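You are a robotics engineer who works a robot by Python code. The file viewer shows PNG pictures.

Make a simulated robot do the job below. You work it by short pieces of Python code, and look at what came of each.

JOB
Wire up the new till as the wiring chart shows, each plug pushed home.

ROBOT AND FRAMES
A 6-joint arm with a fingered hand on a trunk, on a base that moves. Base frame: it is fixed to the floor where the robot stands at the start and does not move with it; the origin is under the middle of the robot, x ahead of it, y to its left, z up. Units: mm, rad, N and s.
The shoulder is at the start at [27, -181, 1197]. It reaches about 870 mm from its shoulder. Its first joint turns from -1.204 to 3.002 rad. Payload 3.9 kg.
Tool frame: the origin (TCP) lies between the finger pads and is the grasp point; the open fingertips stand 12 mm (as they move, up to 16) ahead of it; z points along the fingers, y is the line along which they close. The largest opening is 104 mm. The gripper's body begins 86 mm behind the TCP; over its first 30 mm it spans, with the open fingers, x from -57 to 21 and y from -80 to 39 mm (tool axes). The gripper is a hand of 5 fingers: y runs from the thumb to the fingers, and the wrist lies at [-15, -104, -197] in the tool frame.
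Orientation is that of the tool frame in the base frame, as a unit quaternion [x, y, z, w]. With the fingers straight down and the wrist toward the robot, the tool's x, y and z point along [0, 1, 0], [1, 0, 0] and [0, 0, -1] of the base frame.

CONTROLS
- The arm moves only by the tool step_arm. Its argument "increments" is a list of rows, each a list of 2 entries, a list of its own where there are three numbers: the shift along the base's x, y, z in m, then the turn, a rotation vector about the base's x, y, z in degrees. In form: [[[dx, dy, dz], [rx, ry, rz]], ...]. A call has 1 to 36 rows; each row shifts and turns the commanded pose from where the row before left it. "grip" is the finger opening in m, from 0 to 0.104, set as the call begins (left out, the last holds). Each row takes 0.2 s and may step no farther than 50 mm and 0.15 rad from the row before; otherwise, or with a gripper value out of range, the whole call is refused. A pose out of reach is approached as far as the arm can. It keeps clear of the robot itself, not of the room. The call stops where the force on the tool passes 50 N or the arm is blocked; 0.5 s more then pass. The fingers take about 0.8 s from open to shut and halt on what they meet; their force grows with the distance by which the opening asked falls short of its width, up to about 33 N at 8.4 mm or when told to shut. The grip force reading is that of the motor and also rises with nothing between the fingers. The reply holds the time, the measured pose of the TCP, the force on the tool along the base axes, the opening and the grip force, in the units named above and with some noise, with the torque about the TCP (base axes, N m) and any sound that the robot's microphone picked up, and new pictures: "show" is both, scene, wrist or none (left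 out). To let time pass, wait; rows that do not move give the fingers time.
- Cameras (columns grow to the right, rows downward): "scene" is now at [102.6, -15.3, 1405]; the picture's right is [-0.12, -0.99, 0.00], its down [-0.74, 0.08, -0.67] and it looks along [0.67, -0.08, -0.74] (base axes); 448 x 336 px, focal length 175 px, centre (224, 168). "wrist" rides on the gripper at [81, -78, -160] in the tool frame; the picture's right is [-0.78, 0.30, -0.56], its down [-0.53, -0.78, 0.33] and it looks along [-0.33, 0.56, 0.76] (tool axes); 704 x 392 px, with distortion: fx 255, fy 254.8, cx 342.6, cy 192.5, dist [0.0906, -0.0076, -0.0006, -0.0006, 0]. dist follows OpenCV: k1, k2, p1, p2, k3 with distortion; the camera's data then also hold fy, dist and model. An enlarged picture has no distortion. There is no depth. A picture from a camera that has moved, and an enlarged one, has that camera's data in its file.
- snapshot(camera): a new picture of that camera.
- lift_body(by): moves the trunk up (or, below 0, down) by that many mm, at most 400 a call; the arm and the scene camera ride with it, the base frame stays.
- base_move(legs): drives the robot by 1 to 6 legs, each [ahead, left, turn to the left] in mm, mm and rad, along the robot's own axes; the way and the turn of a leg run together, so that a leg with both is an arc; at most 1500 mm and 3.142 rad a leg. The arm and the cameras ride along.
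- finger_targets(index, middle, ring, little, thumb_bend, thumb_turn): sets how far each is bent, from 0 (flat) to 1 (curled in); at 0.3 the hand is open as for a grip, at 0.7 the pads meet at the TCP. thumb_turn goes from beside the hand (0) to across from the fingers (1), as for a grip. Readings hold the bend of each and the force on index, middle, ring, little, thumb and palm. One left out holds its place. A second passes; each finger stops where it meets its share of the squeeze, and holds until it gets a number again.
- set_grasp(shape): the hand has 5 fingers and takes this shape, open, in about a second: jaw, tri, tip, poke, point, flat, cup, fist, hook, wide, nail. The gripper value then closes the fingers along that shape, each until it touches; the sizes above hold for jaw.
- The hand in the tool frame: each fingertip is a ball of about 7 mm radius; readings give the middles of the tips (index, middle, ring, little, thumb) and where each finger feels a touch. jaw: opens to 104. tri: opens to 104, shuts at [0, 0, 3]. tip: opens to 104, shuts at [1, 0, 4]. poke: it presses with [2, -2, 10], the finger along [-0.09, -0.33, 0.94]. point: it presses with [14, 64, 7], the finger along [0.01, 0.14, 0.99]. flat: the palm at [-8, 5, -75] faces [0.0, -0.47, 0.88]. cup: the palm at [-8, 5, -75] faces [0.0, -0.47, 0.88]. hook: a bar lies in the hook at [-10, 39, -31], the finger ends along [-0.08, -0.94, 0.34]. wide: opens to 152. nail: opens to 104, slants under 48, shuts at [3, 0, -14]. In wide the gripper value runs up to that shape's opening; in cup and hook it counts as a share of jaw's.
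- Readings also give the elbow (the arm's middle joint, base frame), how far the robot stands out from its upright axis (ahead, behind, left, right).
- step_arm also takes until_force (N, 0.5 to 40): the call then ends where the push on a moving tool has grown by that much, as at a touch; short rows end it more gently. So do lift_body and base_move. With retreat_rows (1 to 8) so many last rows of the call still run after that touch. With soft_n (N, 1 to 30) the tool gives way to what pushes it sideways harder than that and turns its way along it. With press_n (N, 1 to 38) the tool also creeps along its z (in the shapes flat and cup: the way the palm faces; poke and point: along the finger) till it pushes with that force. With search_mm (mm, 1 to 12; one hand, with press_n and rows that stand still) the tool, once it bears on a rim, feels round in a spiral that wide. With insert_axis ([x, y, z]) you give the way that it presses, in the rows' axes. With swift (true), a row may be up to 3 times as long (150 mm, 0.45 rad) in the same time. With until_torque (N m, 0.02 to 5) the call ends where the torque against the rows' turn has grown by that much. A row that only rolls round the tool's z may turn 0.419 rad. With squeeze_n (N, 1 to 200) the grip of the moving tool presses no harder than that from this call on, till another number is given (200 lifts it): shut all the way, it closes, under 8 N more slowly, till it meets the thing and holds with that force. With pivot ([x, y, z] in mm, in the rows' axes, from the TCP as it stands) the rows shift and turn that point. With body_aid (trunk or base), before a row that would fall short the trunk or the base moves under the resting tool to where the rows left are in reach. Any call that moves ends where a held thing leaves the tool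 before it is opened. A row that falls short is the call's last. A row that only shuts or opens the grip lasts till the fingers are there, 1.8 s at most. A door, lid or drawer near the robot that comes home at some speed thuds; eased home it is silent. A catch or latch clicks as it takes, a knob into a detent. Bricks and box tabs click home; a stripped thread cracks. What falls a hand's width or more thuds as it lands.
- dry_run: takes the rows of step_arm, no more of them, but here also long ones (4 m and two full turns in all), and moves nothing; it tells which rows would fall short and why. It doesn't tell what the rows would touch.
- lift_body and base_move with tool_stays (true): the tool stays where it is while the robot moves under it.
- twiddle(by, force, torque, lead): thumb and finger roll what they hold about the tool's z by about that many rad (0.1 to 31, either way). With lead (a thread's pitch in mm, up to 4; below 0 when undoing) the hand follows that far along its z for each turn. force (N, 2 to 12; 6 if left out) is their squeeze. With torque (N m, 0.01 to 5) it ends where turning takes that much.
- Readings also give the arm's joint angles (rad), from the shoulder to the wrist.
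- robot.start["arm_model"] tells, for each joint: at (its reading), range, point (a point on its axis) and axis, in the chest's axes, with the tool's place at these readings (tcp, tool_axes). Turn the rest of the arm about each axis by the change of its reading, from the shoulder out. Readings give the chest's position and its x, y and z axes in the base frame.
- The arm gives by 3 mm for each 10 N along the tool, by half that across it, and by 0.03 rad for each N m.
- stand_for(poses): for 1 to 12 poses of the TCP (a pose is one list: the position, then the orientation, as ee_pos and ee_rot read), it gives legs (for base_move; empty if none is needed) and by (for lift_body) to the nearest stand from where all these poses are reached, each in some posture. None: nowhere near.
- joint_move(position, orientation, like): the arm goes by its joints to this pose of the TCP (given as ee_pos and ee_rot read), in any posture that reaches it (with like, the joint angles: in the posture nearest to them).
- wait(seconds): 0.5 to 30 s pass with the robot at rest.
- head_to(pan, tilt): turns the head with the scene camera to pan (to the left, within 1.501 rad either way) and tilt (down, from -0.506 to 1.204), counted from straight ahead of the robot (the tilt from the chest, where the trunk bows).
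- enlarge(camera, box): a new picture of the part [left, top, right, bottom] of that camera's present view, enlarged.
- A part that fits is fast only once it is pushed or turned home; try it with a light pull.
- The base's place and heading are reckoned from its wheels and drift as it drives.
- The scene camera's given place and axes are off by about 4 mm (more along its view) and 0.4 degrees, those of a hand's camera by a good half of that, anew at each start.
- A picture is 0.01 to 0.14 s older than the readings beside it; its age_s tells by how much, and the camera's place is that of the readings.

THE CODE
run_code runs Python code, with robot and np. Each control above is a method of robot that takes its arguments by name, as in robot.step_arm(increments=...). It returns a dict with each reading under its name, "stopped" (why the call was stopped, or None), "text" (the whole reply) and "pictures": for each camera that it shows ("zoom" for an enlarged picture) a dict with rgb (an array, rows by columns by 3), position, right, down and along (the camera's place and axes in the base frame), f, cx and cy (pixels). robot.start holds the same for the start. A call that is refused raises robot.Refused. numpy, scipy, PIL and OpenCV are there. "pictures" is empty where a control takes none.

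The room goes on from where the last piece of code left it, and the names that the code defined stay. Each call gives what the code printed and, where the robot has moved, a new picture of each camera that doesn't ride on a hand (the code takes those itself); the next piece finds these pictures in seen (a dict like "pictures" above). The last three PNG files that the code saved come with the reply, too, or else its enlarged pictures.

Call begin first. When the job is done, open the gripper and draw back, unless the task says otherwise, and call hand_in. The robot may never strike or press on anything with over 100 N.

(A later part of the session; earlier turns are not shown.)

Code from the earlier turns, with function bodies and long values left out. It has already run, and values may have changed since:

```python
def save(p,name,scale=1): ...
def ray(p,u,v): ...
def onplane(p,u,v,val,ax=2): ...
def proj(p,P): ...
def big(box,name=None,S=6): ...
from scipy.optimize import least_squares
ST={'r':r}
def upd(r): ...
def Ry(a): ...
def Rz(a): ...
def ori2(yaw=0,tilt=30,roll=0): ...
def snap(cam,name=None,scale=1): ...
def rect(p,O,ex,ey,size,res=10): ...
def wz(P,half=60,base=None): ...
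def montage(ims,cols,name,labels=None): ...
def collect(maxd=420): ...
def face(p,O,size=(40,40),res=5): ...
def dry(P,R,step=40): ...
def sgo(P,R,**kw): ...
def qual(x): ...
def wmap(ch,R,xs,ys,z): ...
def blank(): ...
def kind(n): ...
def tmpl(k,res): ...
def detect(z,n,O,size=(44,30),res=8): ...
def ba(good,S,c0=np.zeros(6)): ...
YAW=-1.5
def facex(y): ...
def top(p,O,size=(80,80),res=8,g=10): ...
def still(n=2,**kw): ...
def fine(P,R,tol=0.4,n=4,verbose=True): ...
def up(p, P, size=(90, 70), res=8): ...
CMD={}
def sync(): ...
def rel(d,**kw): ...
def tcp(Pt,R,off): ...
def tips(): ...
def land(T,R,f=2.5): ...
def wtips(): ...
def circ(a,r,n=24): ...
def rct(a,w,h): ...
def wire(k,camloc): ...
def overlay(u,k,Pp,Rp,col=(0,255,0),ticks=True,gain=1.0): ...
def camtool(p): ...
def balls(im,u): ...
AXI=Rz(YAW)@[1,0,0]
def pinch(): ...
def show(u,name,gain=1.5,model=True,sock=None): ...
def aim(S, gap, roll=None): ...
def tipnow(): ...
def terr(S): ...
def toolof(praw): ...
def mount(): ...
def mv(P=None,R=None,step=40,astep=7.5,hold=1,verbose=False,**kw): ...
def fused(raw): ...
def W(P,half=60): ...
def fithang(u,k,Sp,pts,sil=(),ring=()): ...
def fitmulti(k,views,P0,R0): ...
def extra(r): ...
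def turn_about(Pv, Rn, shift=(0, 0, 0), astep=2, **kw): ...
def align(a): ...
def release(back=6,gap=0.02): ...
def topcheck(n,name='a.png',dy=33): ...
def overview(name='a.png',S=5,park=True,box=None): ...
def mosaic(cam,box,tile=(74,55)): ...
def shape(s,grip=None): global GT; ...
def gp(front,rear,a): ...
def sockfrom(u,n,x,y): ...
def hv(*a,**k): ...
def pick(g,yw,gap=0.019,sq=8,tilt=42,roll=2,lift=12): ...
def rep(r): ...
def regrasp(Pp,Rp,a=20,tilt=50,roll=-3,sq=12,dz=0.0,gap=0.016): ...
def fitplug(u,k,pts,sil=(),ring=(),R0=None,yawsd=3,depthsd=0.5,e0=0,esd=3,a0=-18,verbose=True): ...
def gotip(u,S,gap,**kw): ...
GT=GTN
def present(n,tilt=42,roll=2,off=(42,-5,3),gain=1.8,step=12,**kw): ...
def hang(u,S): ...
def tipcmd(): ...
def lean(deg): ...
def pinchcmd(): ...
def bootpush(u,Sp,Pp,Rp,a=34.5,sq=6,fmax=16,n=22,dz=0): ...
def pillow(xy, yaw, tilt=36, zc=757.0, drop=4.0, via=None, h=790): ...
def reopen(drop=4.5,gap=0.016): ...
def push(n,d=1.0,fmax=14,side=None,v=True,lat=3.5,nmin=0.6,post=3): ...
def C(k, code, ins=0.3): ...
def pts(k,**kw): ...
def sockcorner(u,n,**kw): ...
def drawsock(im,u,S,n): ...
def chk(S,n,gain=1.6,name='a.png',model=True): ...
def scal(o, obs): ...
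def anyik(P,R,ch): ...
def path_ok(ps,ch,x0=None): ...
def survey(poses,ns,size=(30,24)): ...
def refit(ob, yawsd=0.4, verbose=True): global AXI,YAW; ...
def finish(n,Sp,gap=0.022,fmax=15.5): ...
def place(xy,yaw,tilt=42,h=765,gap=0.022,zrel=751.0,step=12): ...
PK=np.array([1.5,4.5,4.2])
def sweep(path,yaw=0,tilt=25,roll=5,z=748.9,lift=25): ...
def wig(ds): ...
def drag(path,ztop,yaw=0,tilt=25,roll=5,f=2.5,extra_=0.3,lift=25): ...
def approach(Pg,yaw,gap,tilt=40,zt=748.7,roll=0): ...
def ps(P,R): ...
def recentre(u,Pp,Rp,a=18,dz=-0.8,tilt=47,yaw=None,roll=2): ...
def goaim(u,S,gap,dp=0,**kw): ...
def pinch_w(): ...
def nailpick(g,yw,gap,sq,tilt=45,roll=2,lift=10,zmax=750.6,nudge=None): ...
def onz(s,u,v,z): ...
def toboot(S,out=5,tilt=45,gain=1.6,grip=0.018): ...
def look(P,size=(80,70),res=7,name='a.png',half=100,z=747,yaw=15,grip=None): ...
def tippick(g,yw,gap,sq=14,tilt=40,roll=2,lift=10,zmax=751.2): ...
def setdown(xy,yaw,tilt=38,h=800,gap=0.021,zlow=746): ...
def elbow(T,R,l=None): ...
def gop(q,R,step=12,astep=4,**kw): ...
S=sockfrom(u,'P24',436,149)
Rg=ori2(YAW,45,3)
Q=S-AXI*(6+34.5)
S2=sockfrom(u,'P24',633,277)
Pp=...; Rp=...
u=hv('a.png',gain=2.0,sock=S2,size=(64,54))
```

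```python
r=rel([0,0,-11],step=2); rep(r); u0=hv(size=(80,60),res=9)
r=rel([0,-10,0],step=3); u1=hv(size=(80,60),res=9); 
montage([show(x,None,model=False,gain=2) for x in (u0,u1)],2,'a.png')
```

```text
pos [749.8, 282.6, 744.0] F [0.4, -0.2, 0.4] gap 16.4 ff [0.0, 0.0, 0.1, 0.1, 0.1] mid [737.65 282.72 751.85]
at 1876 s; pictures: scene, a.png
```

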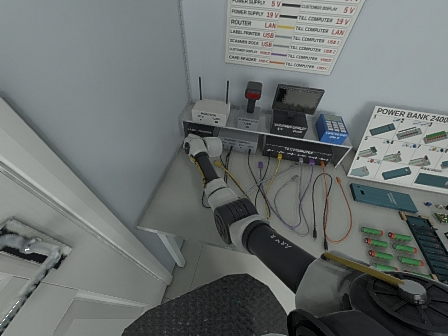

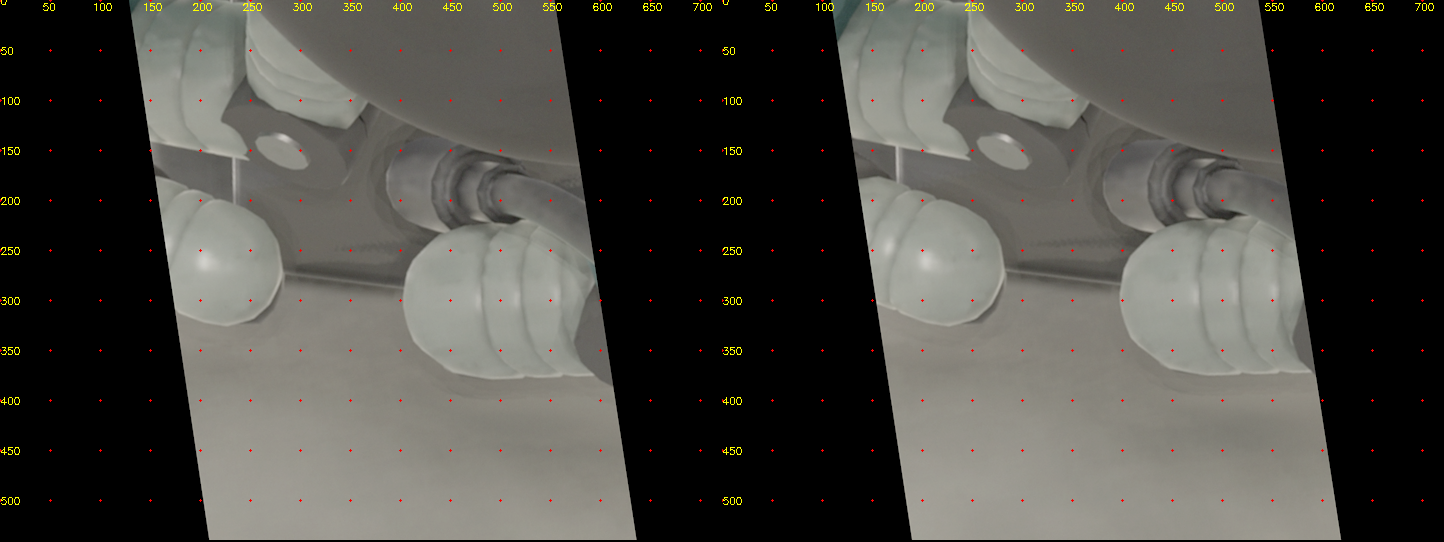

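```python
r=rel([-35,0,0],step=4); rep(r); u0=hv(size=(100,70),res=8,half=80)
r=still(8,grip=0.055); rep(r); u1=hv(size=(100,70),res=8,half=80)
montage([show(x,None,model=False,gain=2) for x in (u0,u1)],2,'a.png')
```

```text
pos [712.6, 272.9, 742.6] F [0.3, -0.5, -0.5] gap 16.7 ff [0.0, 0.0, 0.0, 0.0, 0.1] mid [700.73 272.73 751.29]  
pos [712.7, 271.7, 744.9] F [0.28, 0.05, 1.34] gap 55.3 ff [0.1, 0.0, 0.1, 0.0, 3.3] mid [705.86 271.67 751.14] touch: [-, -, -, -, [5.8, -32.8, -1.3]]
at 1882 s; pictures: scene, a.png
```

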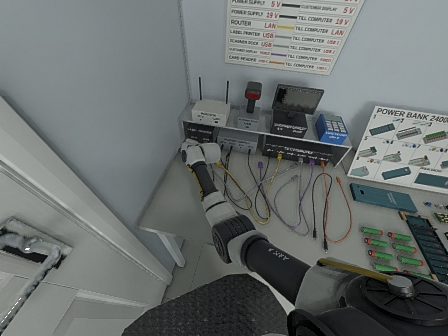

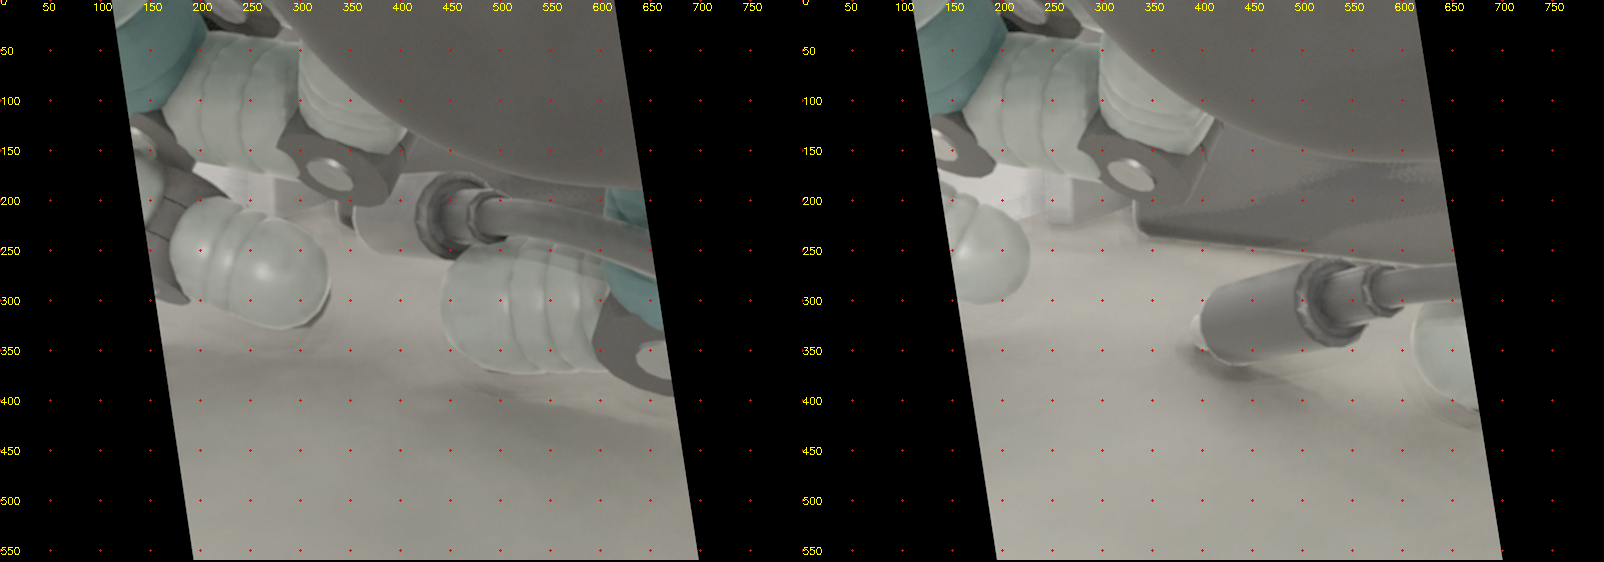

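```python
u=hv('a.png',size=(170,110),res=5.5,half=170,gain=2)
```

```text
at 1882 s; pictures: scene, a.png
```

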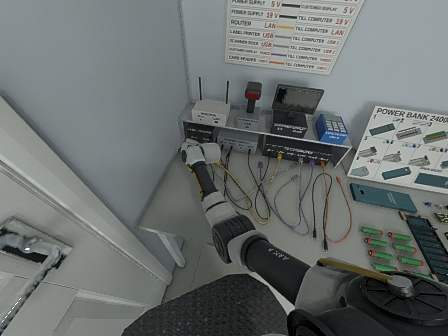

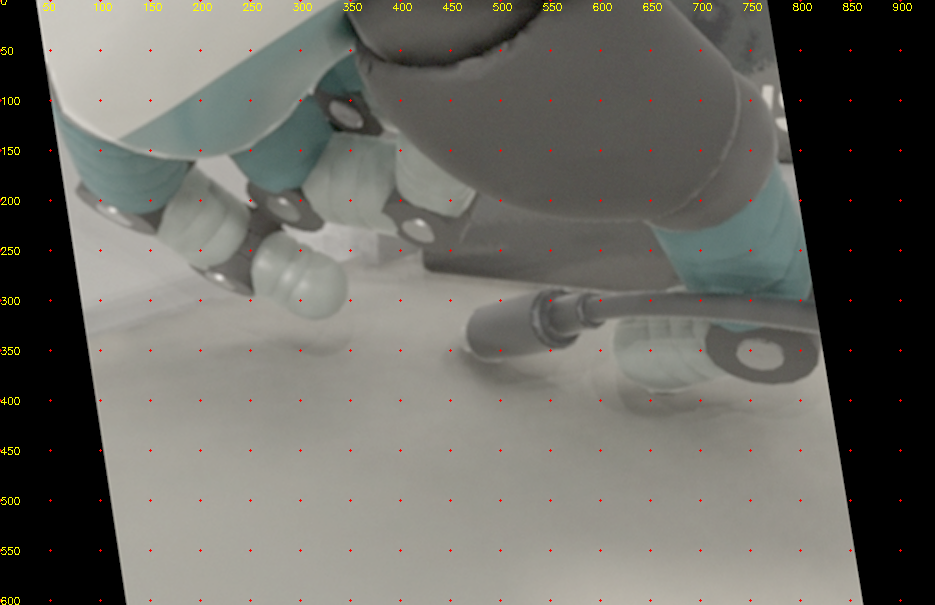

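```python
sync(); rel([2,0,8],step=3); r=still(6,grip=0.08); rep(r); u0=hv(size=(170,110),res=4.5,half=170)
r=rel([8,0,14],step=4); rep(r); u1=hv(size=(170,110),res=4.5,half=170)
montage([show(x,None,model=False,gain=2) for x in (u0,u1)],2,'a.png')
```

```text
pos [715.2, 272.6, 753.1] F [0.24, 0.54, 1.3] gap 75.7 ff [0.1, 0.0, 0.1, 0.0, 3.1] mid [717.79 272.7  750.95] touch: [-, -, -, -, [4.1, -51.1, 10.9]] 
pos [721.9, 272.0, 765.7] F [-1.6, -1.2, 0.3] gap 81.2 ff [0.0, 0.1, 0.0, 0.1, 0.1] mid [724.03 271.13 763.79]
at 1888 s; pictures: scene, a.png
```

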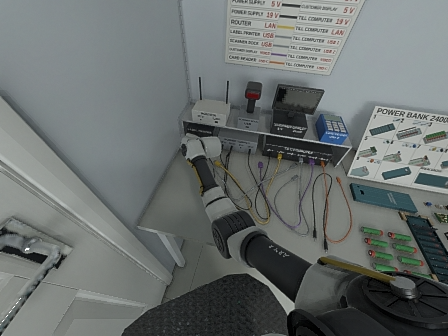

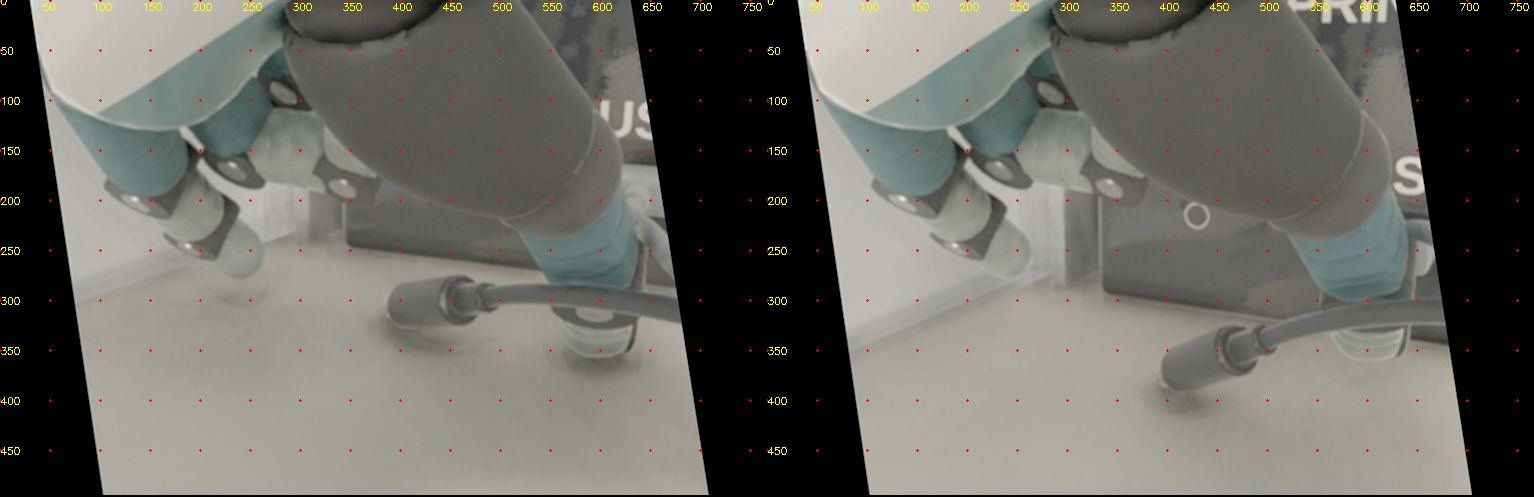

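```python
r=rel([-3,3,22],step=5); rep(r); u0=hv('b.png',size=(170,110),res=4.5,half=170,gain=2)
r=rel([-8,-5,25],step=8); still(5,grip=0.018)
p=look([690,235],size=(190,150),res=5,half=190)
```

```text
pos [719.8, 276.2, 788.1] F [0.2, 1.0, -2.2] gap 78.4 ff [0.1, 0.0, 0.0, 0.0, 0.0] mid [721.74 276.1  785.44]
at 1896 s; pictures: scene, b.png, a.png
```

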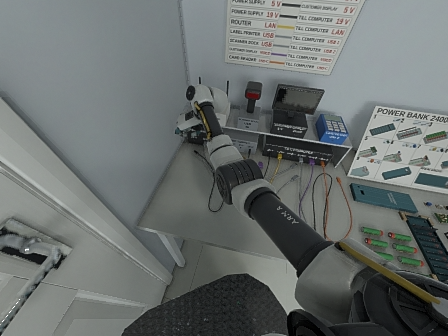

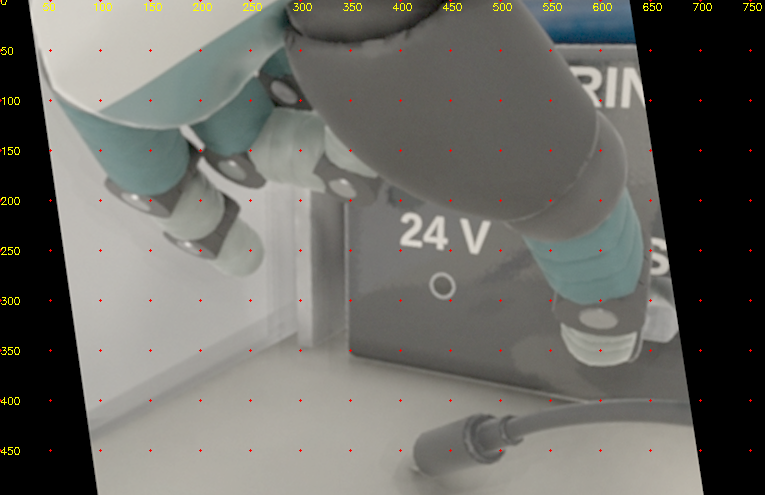

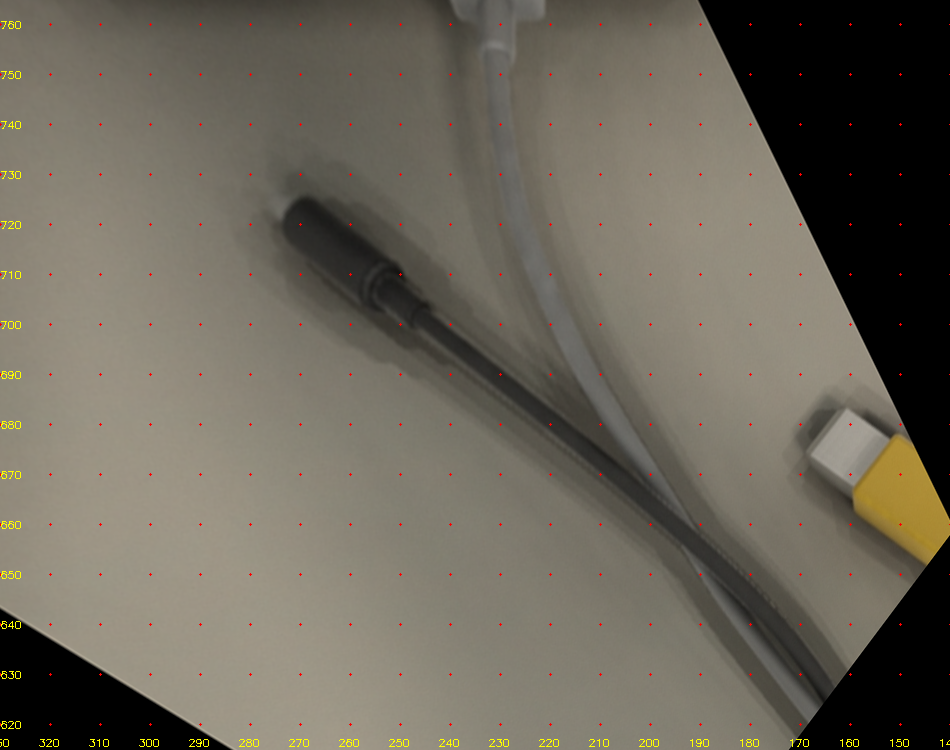

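```python
o1=np.array(p['position']); rays1=[(-26,o1,np.array([708,254,747.])),(-36,o1,np.array([702,246,747.])),(-1,o1,np.array([721.5,268,747.]))]
for l in (-52,-75,-90,-110):
    print(l,[elbow(tcp(q,ori2(y_,t_,2),GT),ori2(y_,t_,2),l) for q,y_,t_ in (([708,253,755],48,25),([708,253,785],48,25),([708,253,755],40,25),([735,284,770],-1.5,46),([750,284,770],-1.5,46))])
```

```text
-52 [(-1, 0), (-1, 0), (-1, 0), (0.9, 921), (0.79, 937)]
-75 [(-1, 0), (-1, 0), (-1, 0), (1.05, 887), (0.95, 899)]
-90 [(-1, 0), (-1, 0), (-1, 0), (1.12, 866), (1.04, 878)]
-110 [(-1, 0), (-1, 0), (0.66, 943), (1.22, 841), (1.14, 851)]
at 1896 s; pictures: none, as the robot has not moved
```

```python
print(CMD['P'],[elbow(CMD['P'],CMD['R'],l) for l in (-52,-100,-140)])
print([elbow(tcp(q,ori2(y_,t_,2),GT),ori2(y_,t_,2),-140) for q,y_,t_ in (([708,253,755],45,27),([708,253,790],45,27),([708,253,755],40,27))])
r=upd(robot.lift_body(by=-85,tool_stays=True)); print(r['chest position'],r['elbow']); sync()
Rg=ori2(43,27,2); gop([708,253,800],Rg); gop([708,253,775],Rg,step=8); rep(ST['r']); u=hv('a.png',gain=2,size=(70,64),res=12,half=70)
```

```text
[705.08 280.16 850.06] [(0.86, 999), (1.08, 938), (1.2, 898)]
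[(0.85, 897), (0.91, 904), (0.96, 879)]
[39.3, 30.0, 1054.3] [413.3, 61.2, 910.9]
pos [712.0, 262.6, 774.3] F [0.7, 0.1, -0.5] gap 17.5 ff [0.0, 0.0, 0.1, 0.1, 0.0] mid [705.89 255.92 784.71]  ['the wrist leant on something, up to 30 N']
at 1902 s; hardest press of base, trunk or arm so far: 31 N; pictures: scene, a.png
```

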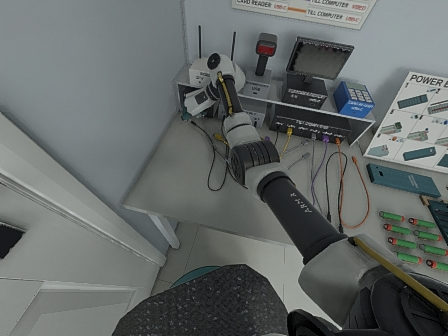

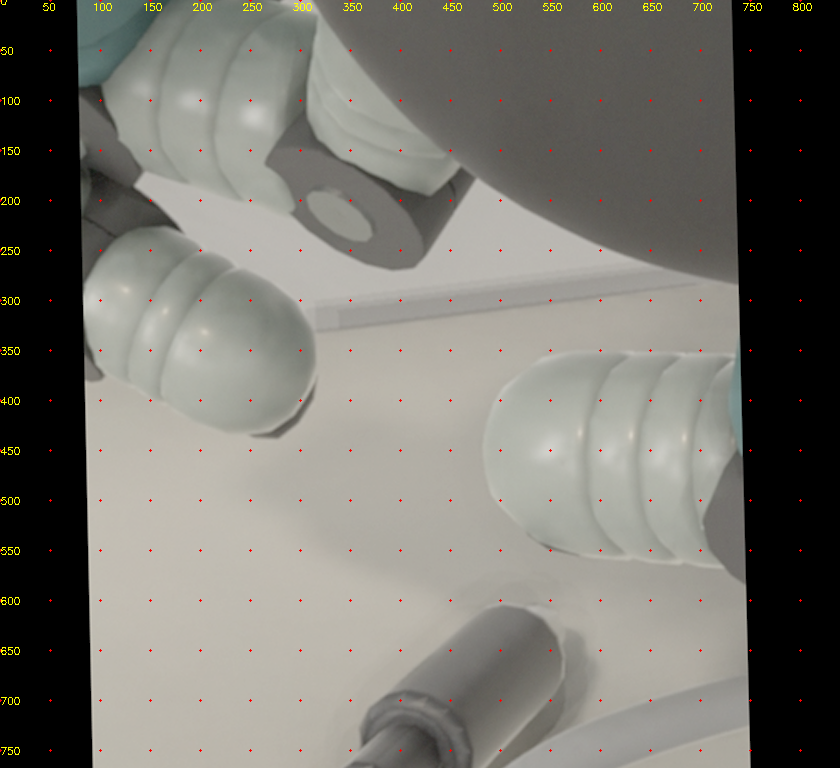

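```python
sync(); r=rel([-8,0,30],step=10); print(r['text'][-400:]); rep(r)
r=gop([695,250,835],ori2(10,25,2),step=10); rep(r)
s=snap('scene'); c=proj(s,[[770,340,1000],[770,0,1000],[740,340,742],[740,0,742]])
r=gop([700,60,850],ori2(5,22,2),step=25) if elbow(tcp([700,60,850],ori2(5,22,2),GT),ori2(5,22,2))[1]>830 else None
x=big([int(c[:,0].min())-10,int(c[:,1].min())-20,int(c[:,0].max())+10,int(c[:,1].max())+10],'a.png',6)
```

```text
z of: [2.443, -0.524]
the wrist leant on something, up to 34 N
trunk travel left (down, up): [-162.0, 295.0]
robot x, y, heading: [7.2, 16.1, 0.538]
stands out: [751.0, 306.0, 284.0, 320.0]
chest position: [39.9, 29.3, 1054.4]
chest axes: [[0.8358, 0.5006, -0.2256], [-0.5134, 0.8581, 0.0021], [0.1946, 0.1141, 0.9742]]
head pan, tilt: [-0.374, 0.742]
hardest press of base, trunk or arm so far: 34 N
pos [705.5, 260.6, 791.6] F [-0.3, 0.2, 0.1] gap 17.5 ff [0.0, 0.0, 0.1, 0.1, 0.1] mid [699.57 254.01 802.17]  ['the wrist leant on something, up to 34 N', 'hardest press of base, trunk or arm so far: 34 N']
pos [703.5, 252.3, 819.9] F [1.0, -0.2, 0.1] gap 17.5 ff [0.0, 0.0, 0.1, 0.0, 0.0] mid [695.45 249.91 830.85]  ['hardest press of base, trunk or arm so far: 34 N']
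at 1908 s; hardest press of base, trunk or arm so far: 34 N; pictures: scene, a.png
```

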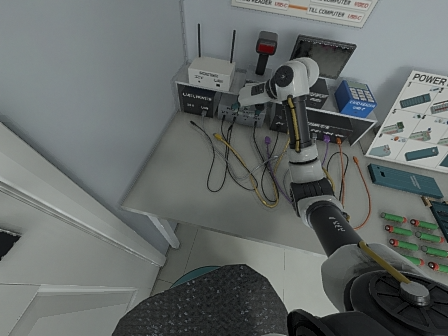

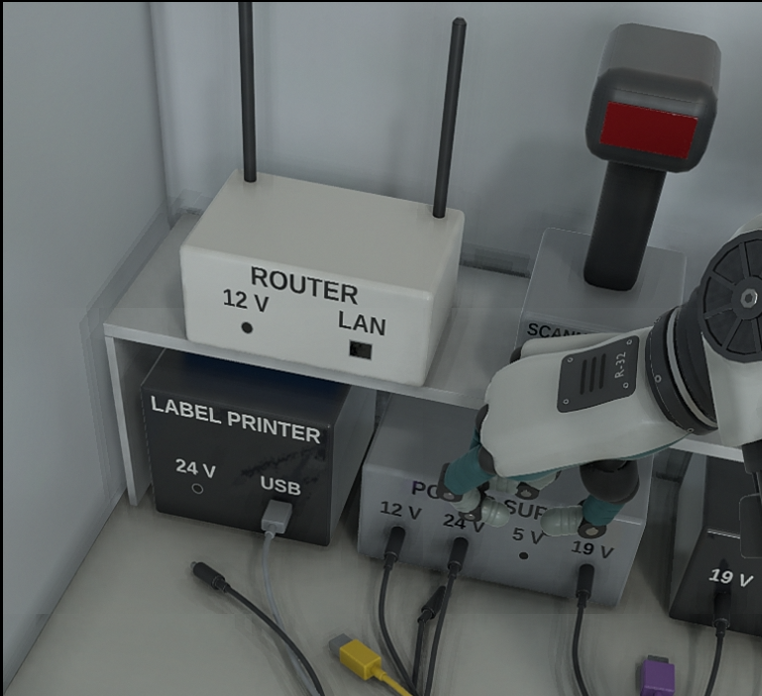

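```python
WR=np.array([-15,-104,-197.])
print('contact pose wrist',np.array([712,262.6,774.3])+ori2(43,27,2)@WR)
def wristok(T,R):
    w=np.array(T)+R@WR; fx=764+0.026*w[1]
    clear=np.hypot(max(fx-w[0],0),max(w[2]-935,0)); return clear>72 and w[0]<fx-50,w.round(),round(clear)
def gop(q,R,step=12,astep=4,**kw):
    T=tcp(q,R,GT); t=dry(T,R); e=elbow(T,R); w=wristok(T,R)
    if 'short' in t or e[0]<0.5 or e[1]<825 or not w[0]: raise RuntimeError(t+str(e)+str(w))
    return mv(T,R,step=step,astep=astep,**kw)
print(wristok([712,262.6,774.3],ori2(43,27,2)))
for yw_,tl in ((35,30),(32,30),(30,30),(30,28)):
    R=ori2(yw_,tl,2); print(yw_,tl,wristok(tcp([708,253,754],R,GT),R))
# two-view fit of the barrel
def axisfit(rays,P0,yaw0,pitch0,floor=None):
    def f(v):
        ax=Rz(v[3])@Ry(-v[4])@np.array([1,0,0.]); e=[]
        for a,o,q in rays:
            d=(q-o)/np.linalg.norm(q-o); X=v[:3]+ax*a-o; e+=list((X-d*(X@d))/0.5)
        if floor is not None: e.append((min((v[:3]+ax*9)[2]-2.75,v[2]-5.4*np.cos(np.radians(v[4])))-floor)/0.7)
        return np.array(e)
    s=least_squares(f,np.r_[P0,yaw0,pitch0]); print(s.x.round(1),np.round(s.fun,1)); return s.x[:3],Rz(s.x[3])@Ry(-s.x[4])
def rr(u,a,x,y): o,d=ray(u,x,y); return (a,o,o+d*100)
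Pp,Rp=axisfit(rays1+[rr(u,-26,417,755),rr(u,-1,507,663)],[720,266,750],50,-20,741.5)
```

```text
contact pose wrist [731.59 130.05 952.9 ]
(np.False_, array([732., 130., 953.]), 40)
35 30 (np.False_, array([708., 121., 917.]), 59)
32 30 (np.False_, array([701., 121., 917.]), 66)
30 30 (np.False_, array([697., 121., 917.]), 70)
30 28 (np.False_, array([702., 124., 920.]), 65)
[722.6 269.6 745.8  47.6 -14. ] [ 0.4 -2.1 -0.6  0.7  0.4  0.5 -0.2  0.8  0.3 -2.   0.8  0.2  1.1  0.1  0.6 -1.3]
at 1908 s; hardest press of base, trunk or arm so far: 34 N; pictures: none, as the robot has not moved
```

```python
def wristok(T,R):
    w=np.array(T)+R@WR; fx=764+0.026*w[1]
    clear=np.hypot(max(fx-w[0],0),max(w[2]-935,0)); return clear>68 and w[0]<fx-50,w.round(),round(clear)
print(ST['r']['elbow']); gop([690,240,835],ori2(15,28,2),step=25); shape('tip',0.022); sync()
tgt=Pp-Rp[:,0]*16+[0,0,0.6]; print(tgt); Rg=ori2(31,35,2); print(wristok(tcp(tgt,Rg,GT),Rg),elbow(tcp(tgt,Rg,GT),Rg))
gop(tgt+[0,0,40],Rg); gop(tgt+[0,0,14],Rg,step=8); r=gop(tgt+[0,0,2],Rg,step=3); rep(r); u=hv('a.png',gain=2)
```

```text
[420.9, -145.3, 840.3]
[712.18 258.11 750.27]
(np.True_, array([681., 112., 919.]), 86) (1.29, 834)
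pos [709.8, 258.3, 756.2] F [-1.2, -0.4, 0.4] gap 22.5 ff [0.0, 0.1, 0.0, 0.1, 0.1] mid [711.39 258.58 753.08]  ['hardest press of base, trunk or arm so far: 34 N']
at 1918 s; hardest press of base, trunk or arm so far: 34 N; pictures: scene, a.png
```

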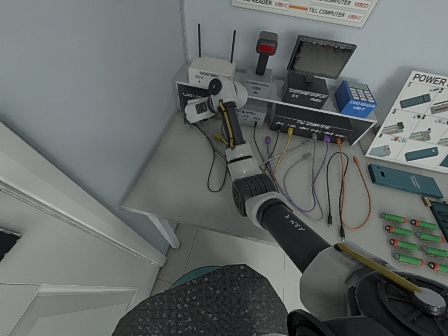

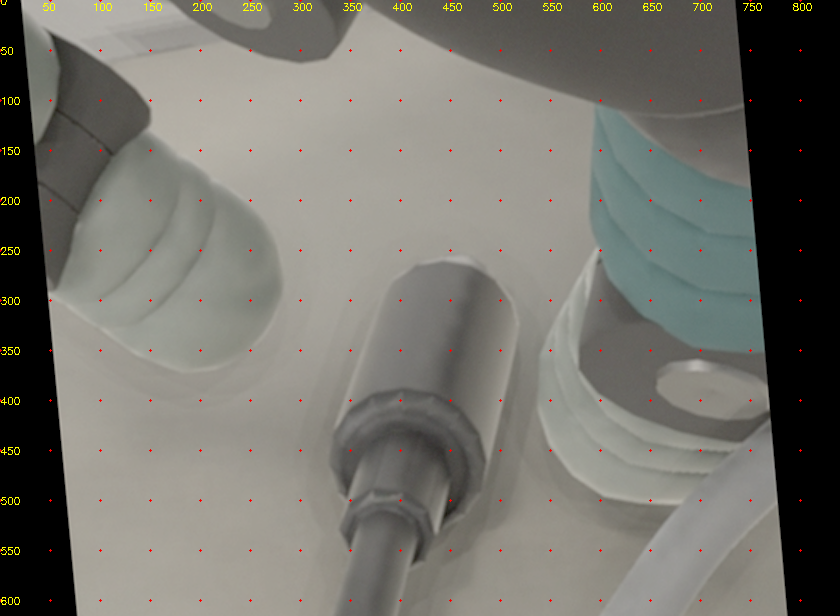

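```python
r=mv(CMD['P']+[0,0,-7],step=1.5,until_force=2.5); r=still(3,press_n=2,insert_axis=[0,0,-1])
r=still(9,grip=0.0,squeeze_n=6,press_n=1.5,insert_axis=[0,0,-1]); rep(r); sync()
G=pinchcmd(); R1=ori2(22,35,2)
print(elbow(tcp([690,285,749],R1,GT),R1))
r=mv(tcp([690,285,G[2]+0.3],R1,GT),R1,step=5); rep(r)
r=still(5,grip=0.019); rel([0,0,30],step=8)
r=gop([695,265,835],ori2(12,28,2)); r=upd(robot.lift_body(by=45,tool_stays=True)); print(r['chest position'],r['elbow']); sync(); shape('nail',0.016); sync()
p=look([670,250],size=(170,150),res=5,half=180)
```

```text
pos [711.9, 257.0, 752.7] F [-0.52, 0.6, 1.76] gap 3.8 ff [6.4, 0.0, 0.0, 0.1, 5.5] mid [714.8  256.66 749.67] touch: [[1.2, 3.6, 5.8], -, -, -, [1.9, -6.1, 4.1]] ['hardest press of base, trunk or arm so far: 34 N']
(1.41, 815)
pos [687.1, 285.8, 752.7] F [0.3, 0.8, 1.2] gap 3.7 ff [5.6, 0.0, 0.0, 0.1, 6.1] mid [689.27 285.33 749.36] touch: [[0.4, 4.2, 5.5], -, -, -, [1.5, -6.0, 4.9]] ['hardest press of base, trunk or arm so far: 34 N']
[26.3, 20.6, 1103.0] [367.5, 35.0, 897.5]
at 1938 s; hardest press of base, trunk or arm so far: 34 N; pictures: scene, a.png
```

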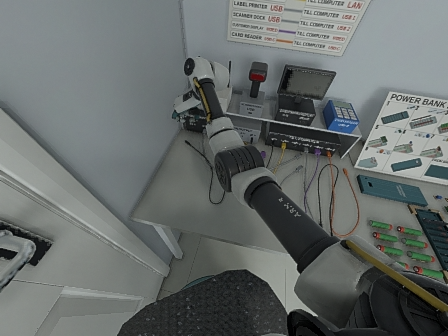

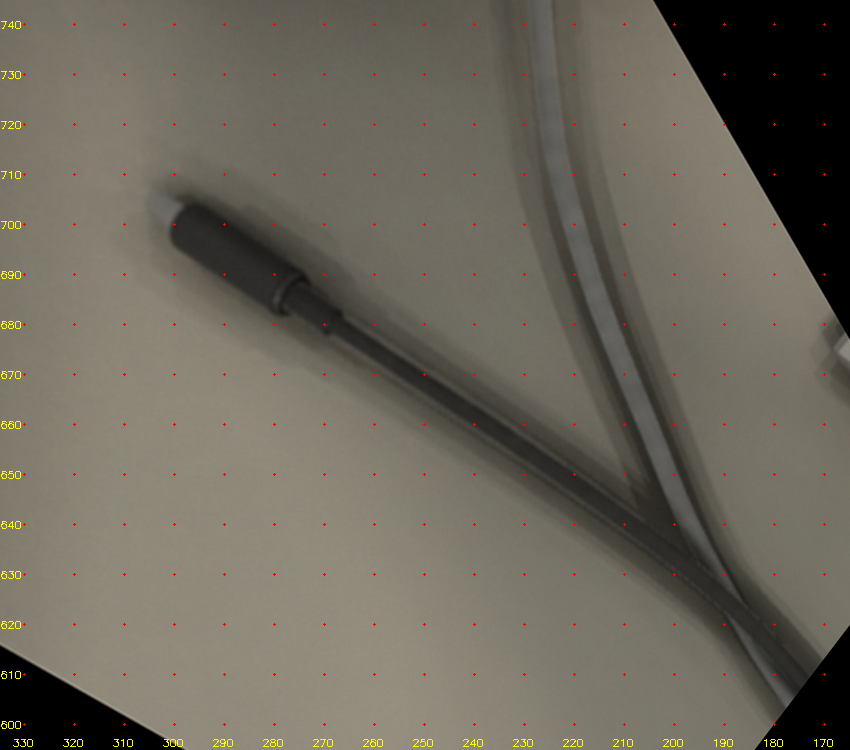

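```python
upd(robot.set_grasp(shape='poke')); sync()
for q in ([660,220,749],[600,275,749]): print(elbow(tcp(q,ori2(15,22,0),PK),ori2(15,22,0)))
r=upd(robot.lift_body(by=38,tool_stays=True)); print(r['chest position'],r['elbow']); sync()
sweep([(660,221),(640,240),(615,262),(600,285)],yaw=15,tilt=22,roll=0)
gop([690,250,835],ori2(12,28,2)); shape('nail',0.016); sync()
p=look([655,255],size=(170,170),res=5,half=190)
```

```text
(1.42, 851)
(1.53, 840)
[15.5, 15.4, 1141.1] [402.2, 52.4, 1032.6]
landed [659.71 220.78 747.03] [0.3, -0.1, 0.5]
[639.31 239.29 747.14] [0.2, -0.2, 0.4] None
[614.81 262.49 748.34] [0.0, -0.1, 0.5] None
[600.81 285.19 747.94] [0.4, 0.8, 0.3] None
at 1960 s; hardest press of base, trunk or arm so far: 34 N; pictures: scene, a.png
```

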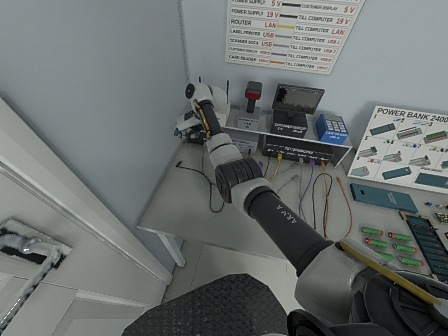

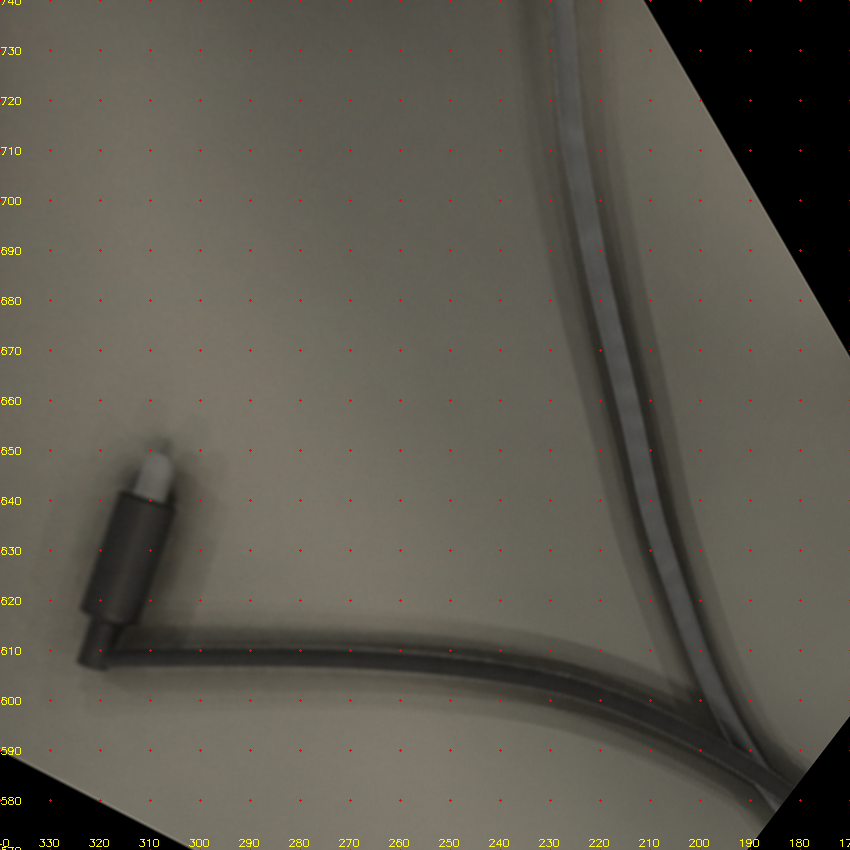

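```python
upd(robot.set_grasp(shape='poke')); sync()
sweep([(594,288),(615,280),(640,266),(662,250)],yaw=12,tilt=22,roll=6)
p=look([665,270],size=(150,150),res=5.5,half=180)
```

```text
landed [593.65 287.67 747.74] [1.0, 0.3, 3.0]
[614.55 280.97 748.14] [-1.9, 0.9, 3.7] None
[639.85 265.97 747.14] [0.6, 1.0, 3.8] None
[661.15 248.77 745.94] [-0.1, -0.7, 2.4] None
at 1975 s; hardest press of base, trunk or arm so far: 34 N; pictures: scene, a.png
```

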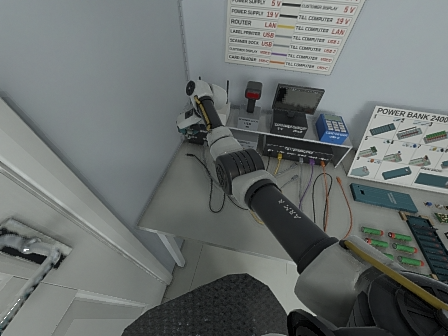

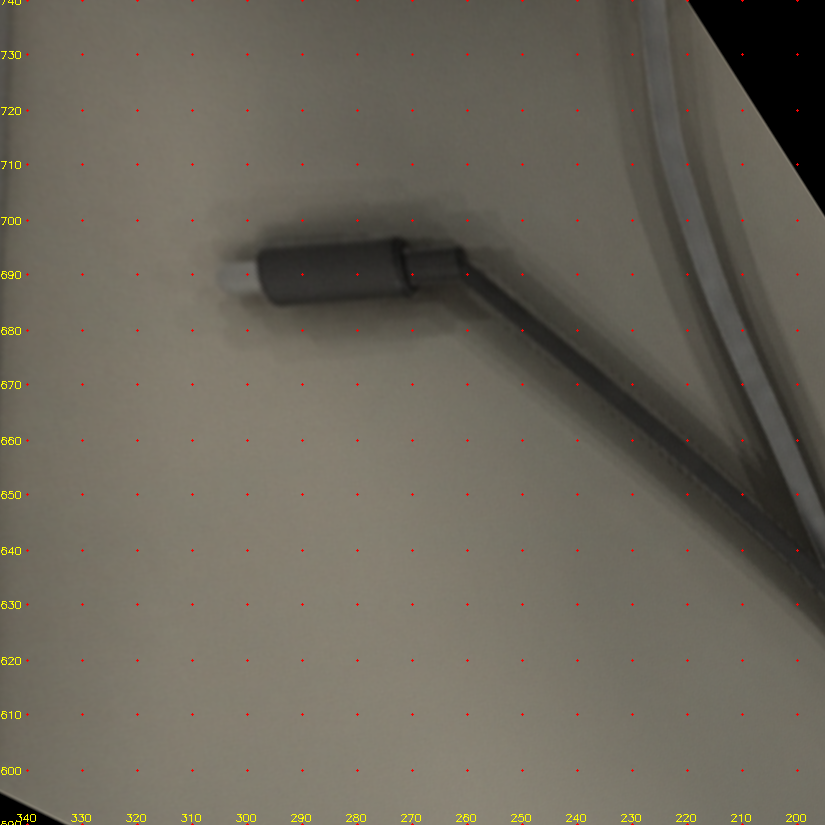

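```python
sweep([(708,263),(690,264),(672,267),(660,272)],yaw=12,tilt=25,roll=6)
p=look([665,275],size=(150,150),res=5.5,half=180)
```

```text
landed [708.68 262.62 748.16] [-0.2, 0.5, -0.2]
[689.48 265.82 748.05] [-0.7, 0.6, 0.5] None
[670.28 267.52 749.45] [0.7, 0.1, 0.1] None
[659.78 273.02 749.85] [0.0, 0.1, 0.5] None
at 1989 s; hardest press of base, trunk or arm so far: 34 N; pictures: scene, a.png
```

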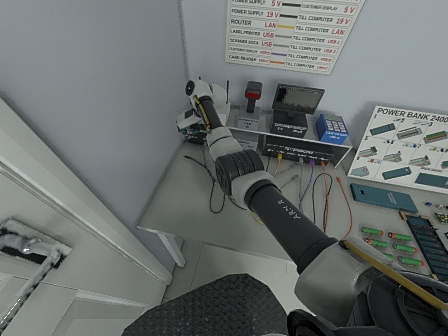

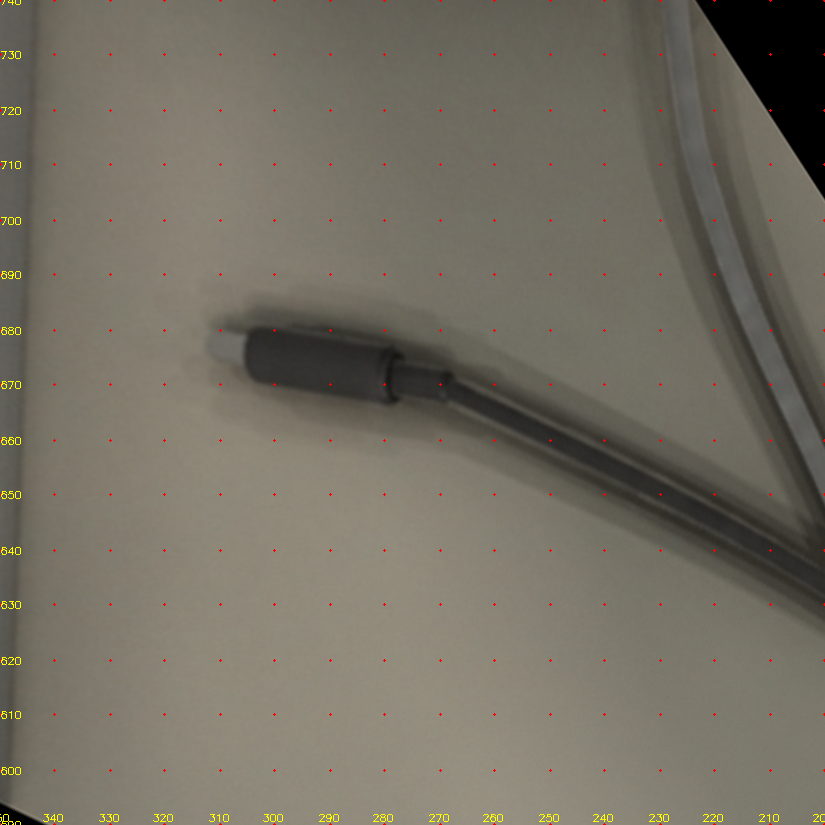

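```python
gop([690,255,840],ori2(15,30,2)); shape('nail',0.015); sync()
g,yw=gp((675.6,303.6),(671.3,278),32); print(g,yw)
for l in (-90,-110,-130):
    print(l,[(y_,t_,elbow(tcp([g[0],g[1],749],ori2(y_,t_,2),GT),ori2(y_,t_,2),l)) for y_,t_ in ((60,45),(65,46),(70,48),(75,48))])
print([(y_,t_,wristok(tcp([g[0],g[1],749],ori2(y_,t_,2),GT),ori2(y_,t_,2))) for y_,t_ in ((60,45),(65,46),(70,48),(75,48))])
print([(y_,(tcp([g[0],g[1],749],ori2(y_,t_,2),GT)+ori2(y_,t_,2)@[81,-78,-160]).round()) for y_,t_ in ((60,45),(65,46),(70,48))])
```

```text
[670.3  272.04] 80.46510559580892
-90 [(60, 45, (0.78, 924)), (65, 46, (0.53, 960)), (70, 48, (-1, 0)), (75, 48, (-1, 0))]
-110 [(60, 45, (0.95, 886)), (65, 46, (0.81, 906)), (70, 48, (0.61, 935)), (75, 48, (-1, 0))]
-130 [(60, 45, (1.08, 855)), (65, 46, (0.97, 870)), (70, 48, (0.84, 888)), (75, 48, (0.6, 925))]
[(60, 45, (np.False_, array([706., 117., 887.]), 61)), (65, 46, (np.False_, array([718., 119., 885.]), 49)), (70, 48, (np.False_, array([729., 119., 881.]), 38)), (75, 48, (np.False_, array([742., 125., 881.]), 25))]
[(60, array([659.,  96., 794.])), (65, array([674.,  95., 791.])), (70, array([689.,  95., 786.]))]
at 1997 s; hardest press of base, trunk or arm so far: 34 N; pictures: scene
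```

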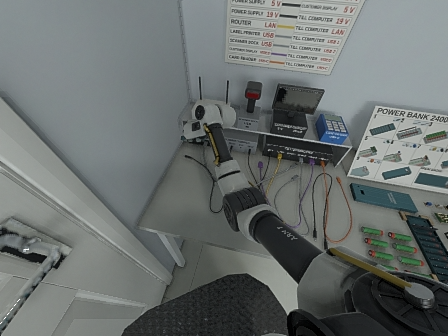

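```python
r=upd(robot.lift_body(by=-48,tool_stays=True)); print(r['chest position'],r['elbow']); sync()
g0,_=gp((675.6,303.6),(671.3,278),14); g0=g0+[2,-1]; Rg=ori2(53,45,2); T=tcp([g0[0],g0[1],749.5],Rg,GT); print(wristok(T,Rg),elbow(T,Rg))
gop([g0[0],g0[1]-10,800],Rg,grip=0.024); gop([g0[0],g0[1],766],Rg,step=10); land(T,Rg)
r=still(3,press_n=2,insert_axis=[0,0,-1]); rep(r); u0=hv(size=(80,56),res=10)
r=still(9,grip=0.0,squeeze_n=6,press_n=2,insert_axis=[0,0,-1]); rep(r); u1=hv(size=(80,56),res=10)
montage([show(x,None,model=False,gain=2) for x in (u0,u1)],2,'a.png')
```

```text
[26.9, 22.7, 1093.4] [372.1, 28.9, 883.8]
(np.True_, array([691., 131., 888.]), 76) (0.9, 902)
landed [ 1.8  -0.55 -1.61] tips [660.5  301.03 749.06] [692.95 276.61 748.53]
pos [683.4, 299.0, 740.2] F [-0.26, -0.37, 2.14] gap 25.0 ff [0.1, 0.0, 0.0, 0.0, 2.4] mid [676.62 288.92 749.19] touch: [-, -, -, -, [7.8, -15.2, -8.1]] ['hardest press of base, trunk or arm so far: 34 N']
pos [681.3, 300.2, 739.9] F [0.04, 0.07, 2.2] gap 6.0 ff [4.5, 0.0, 0.0, 0.1, 3.7] mid [677.05 287.42 747.31] touch: [[4.0, 1.4, -9.7], -, -, -, [3.5, -8.7, -11.6]] ['hardest press of base, trunk or arm so far: 34 N']
at 2010 s; hardest press of base, trunk or arm so far: 34 N; pictures: scene, a.png
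```

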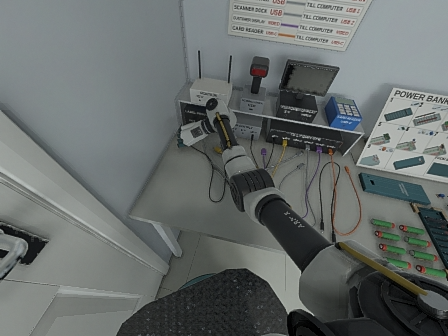

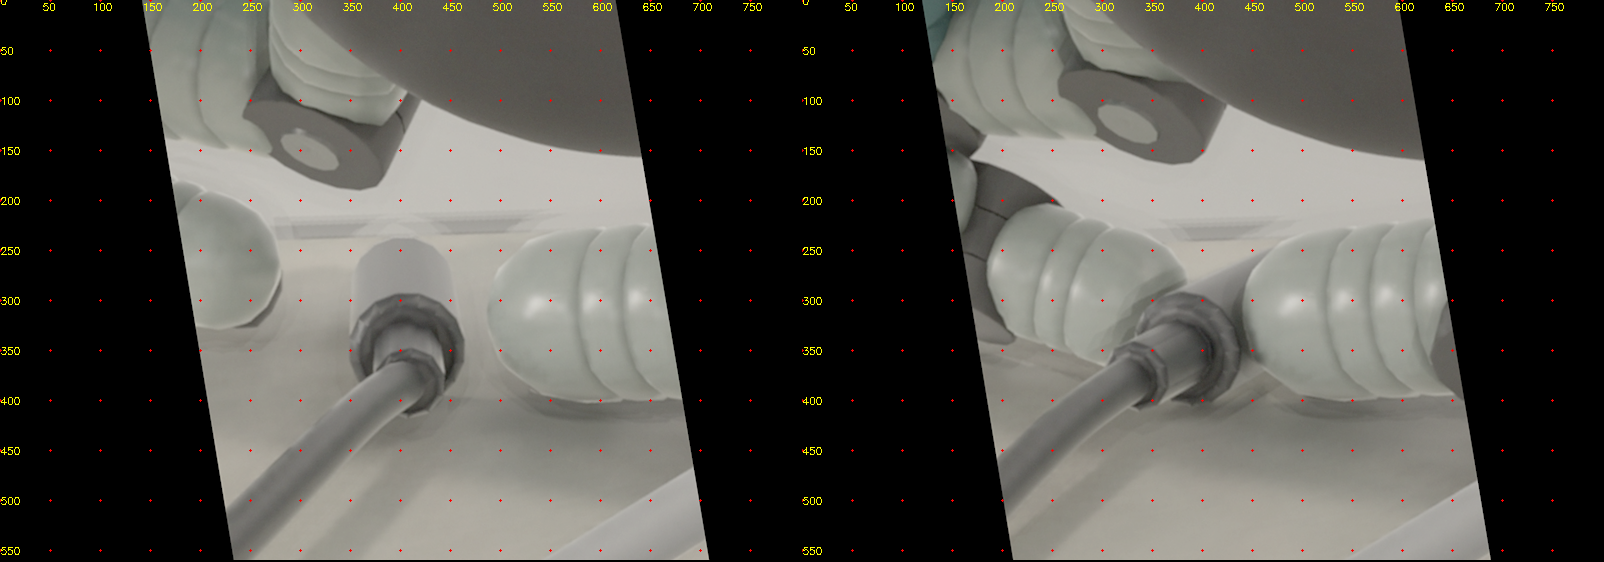

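```python
sync(); r=still(6,grip=0.017); rel([0,0,1.2],step=1); ax=Rz(53)@[1,0,0]; rel(-ax*13,step=3); rep(ST['r']); u=hv('a.png',gain=2)
```

```text
pos [673.2, 289.1, 740.9] F [-0.3, 0.2, -0.6] gap 17.0 ff [0.0, 0.0, 0.0, 0.1, 0.1] mid [666.36 278.75 748.36]  ['hardest press of base, trunk or arm so far: 34 N']
at 2015 s; hardest press of base, trunk or arm so far: 34 N; pictures: scene, a.png
```

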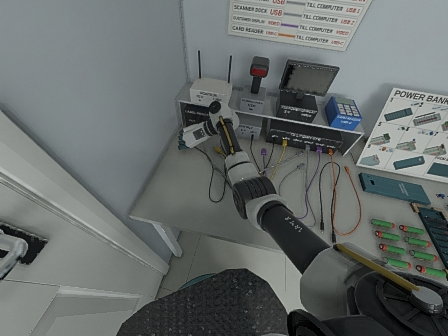

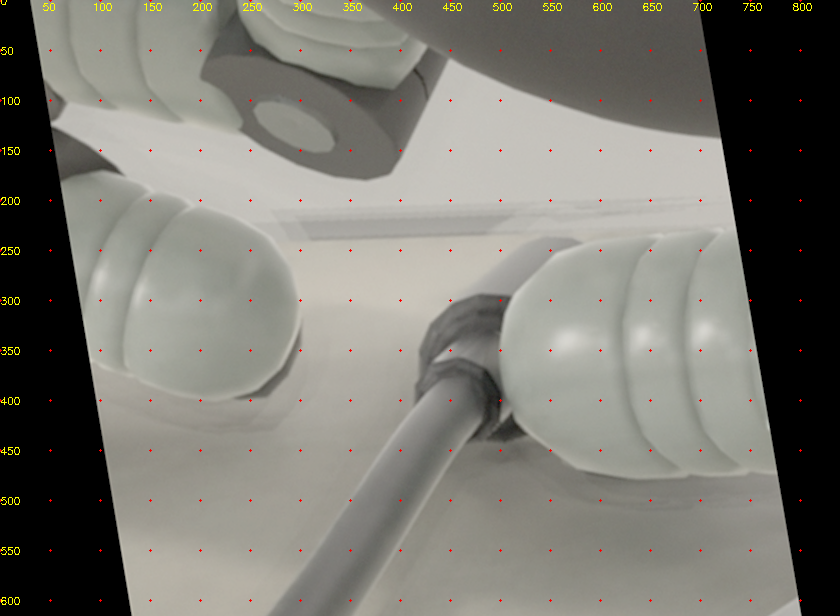

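```python
P,R=u['tool']; G=P+R@GT; zt=G[2]-2.4
b=onplane(u,457,403,zt,2); c=onplane(u,490,367,zt,2); print(G,b,c,np.linalg.norm(c-b),np.degrees(np.arctan2(*(c-b)[[1,0]])))
tg=b+(c-b)/np.linalg.norm(c-b)*3.5; d=tg-G; d[2]=0; print(d, Rz(-53)@d)
if np.linalg.norm(d)<8:
    mv(u['cmd'][0]+d,step=2); r=still(4,press_n=3,insert_axis=[0,0,-1]); rep(r); u0=hv()
    r=still(9,grip=0.0,squeeze_n=10,press_n=3,insert_axis=[0,0,-1]); rep(r); u1=hv()
    sync(); r=rel([0,0,10],step=3); rep(r); u2=hv()
    montage([show(x,None,model=False,gain=2) for x in (u0,u1,u2)],2,'a.png')
```

```text
[667.25 278.36 749.65] [669.34 266.39 747.25] [673.37 274.78 747.25] 9.309179877070124 64.36190598109255
[ 3.6  -8.82  0.  ] [-4.88 -8.18  0.  ]
at 2015 s; hardest press of base, trunk or arm so far: 34 N; pictures: none, as the robot has not moved
```

```python
ua=u; rel([0,0,12],step=4); rel([0,0,22],step=8); ub=hv('a.png',at=np.array([672,275,747.]),size=(60,44),gain=2)
```

```text
at 2018 s; hardest press of base, trunk or arm so far: 34 N; pictures: scene, a.png
```

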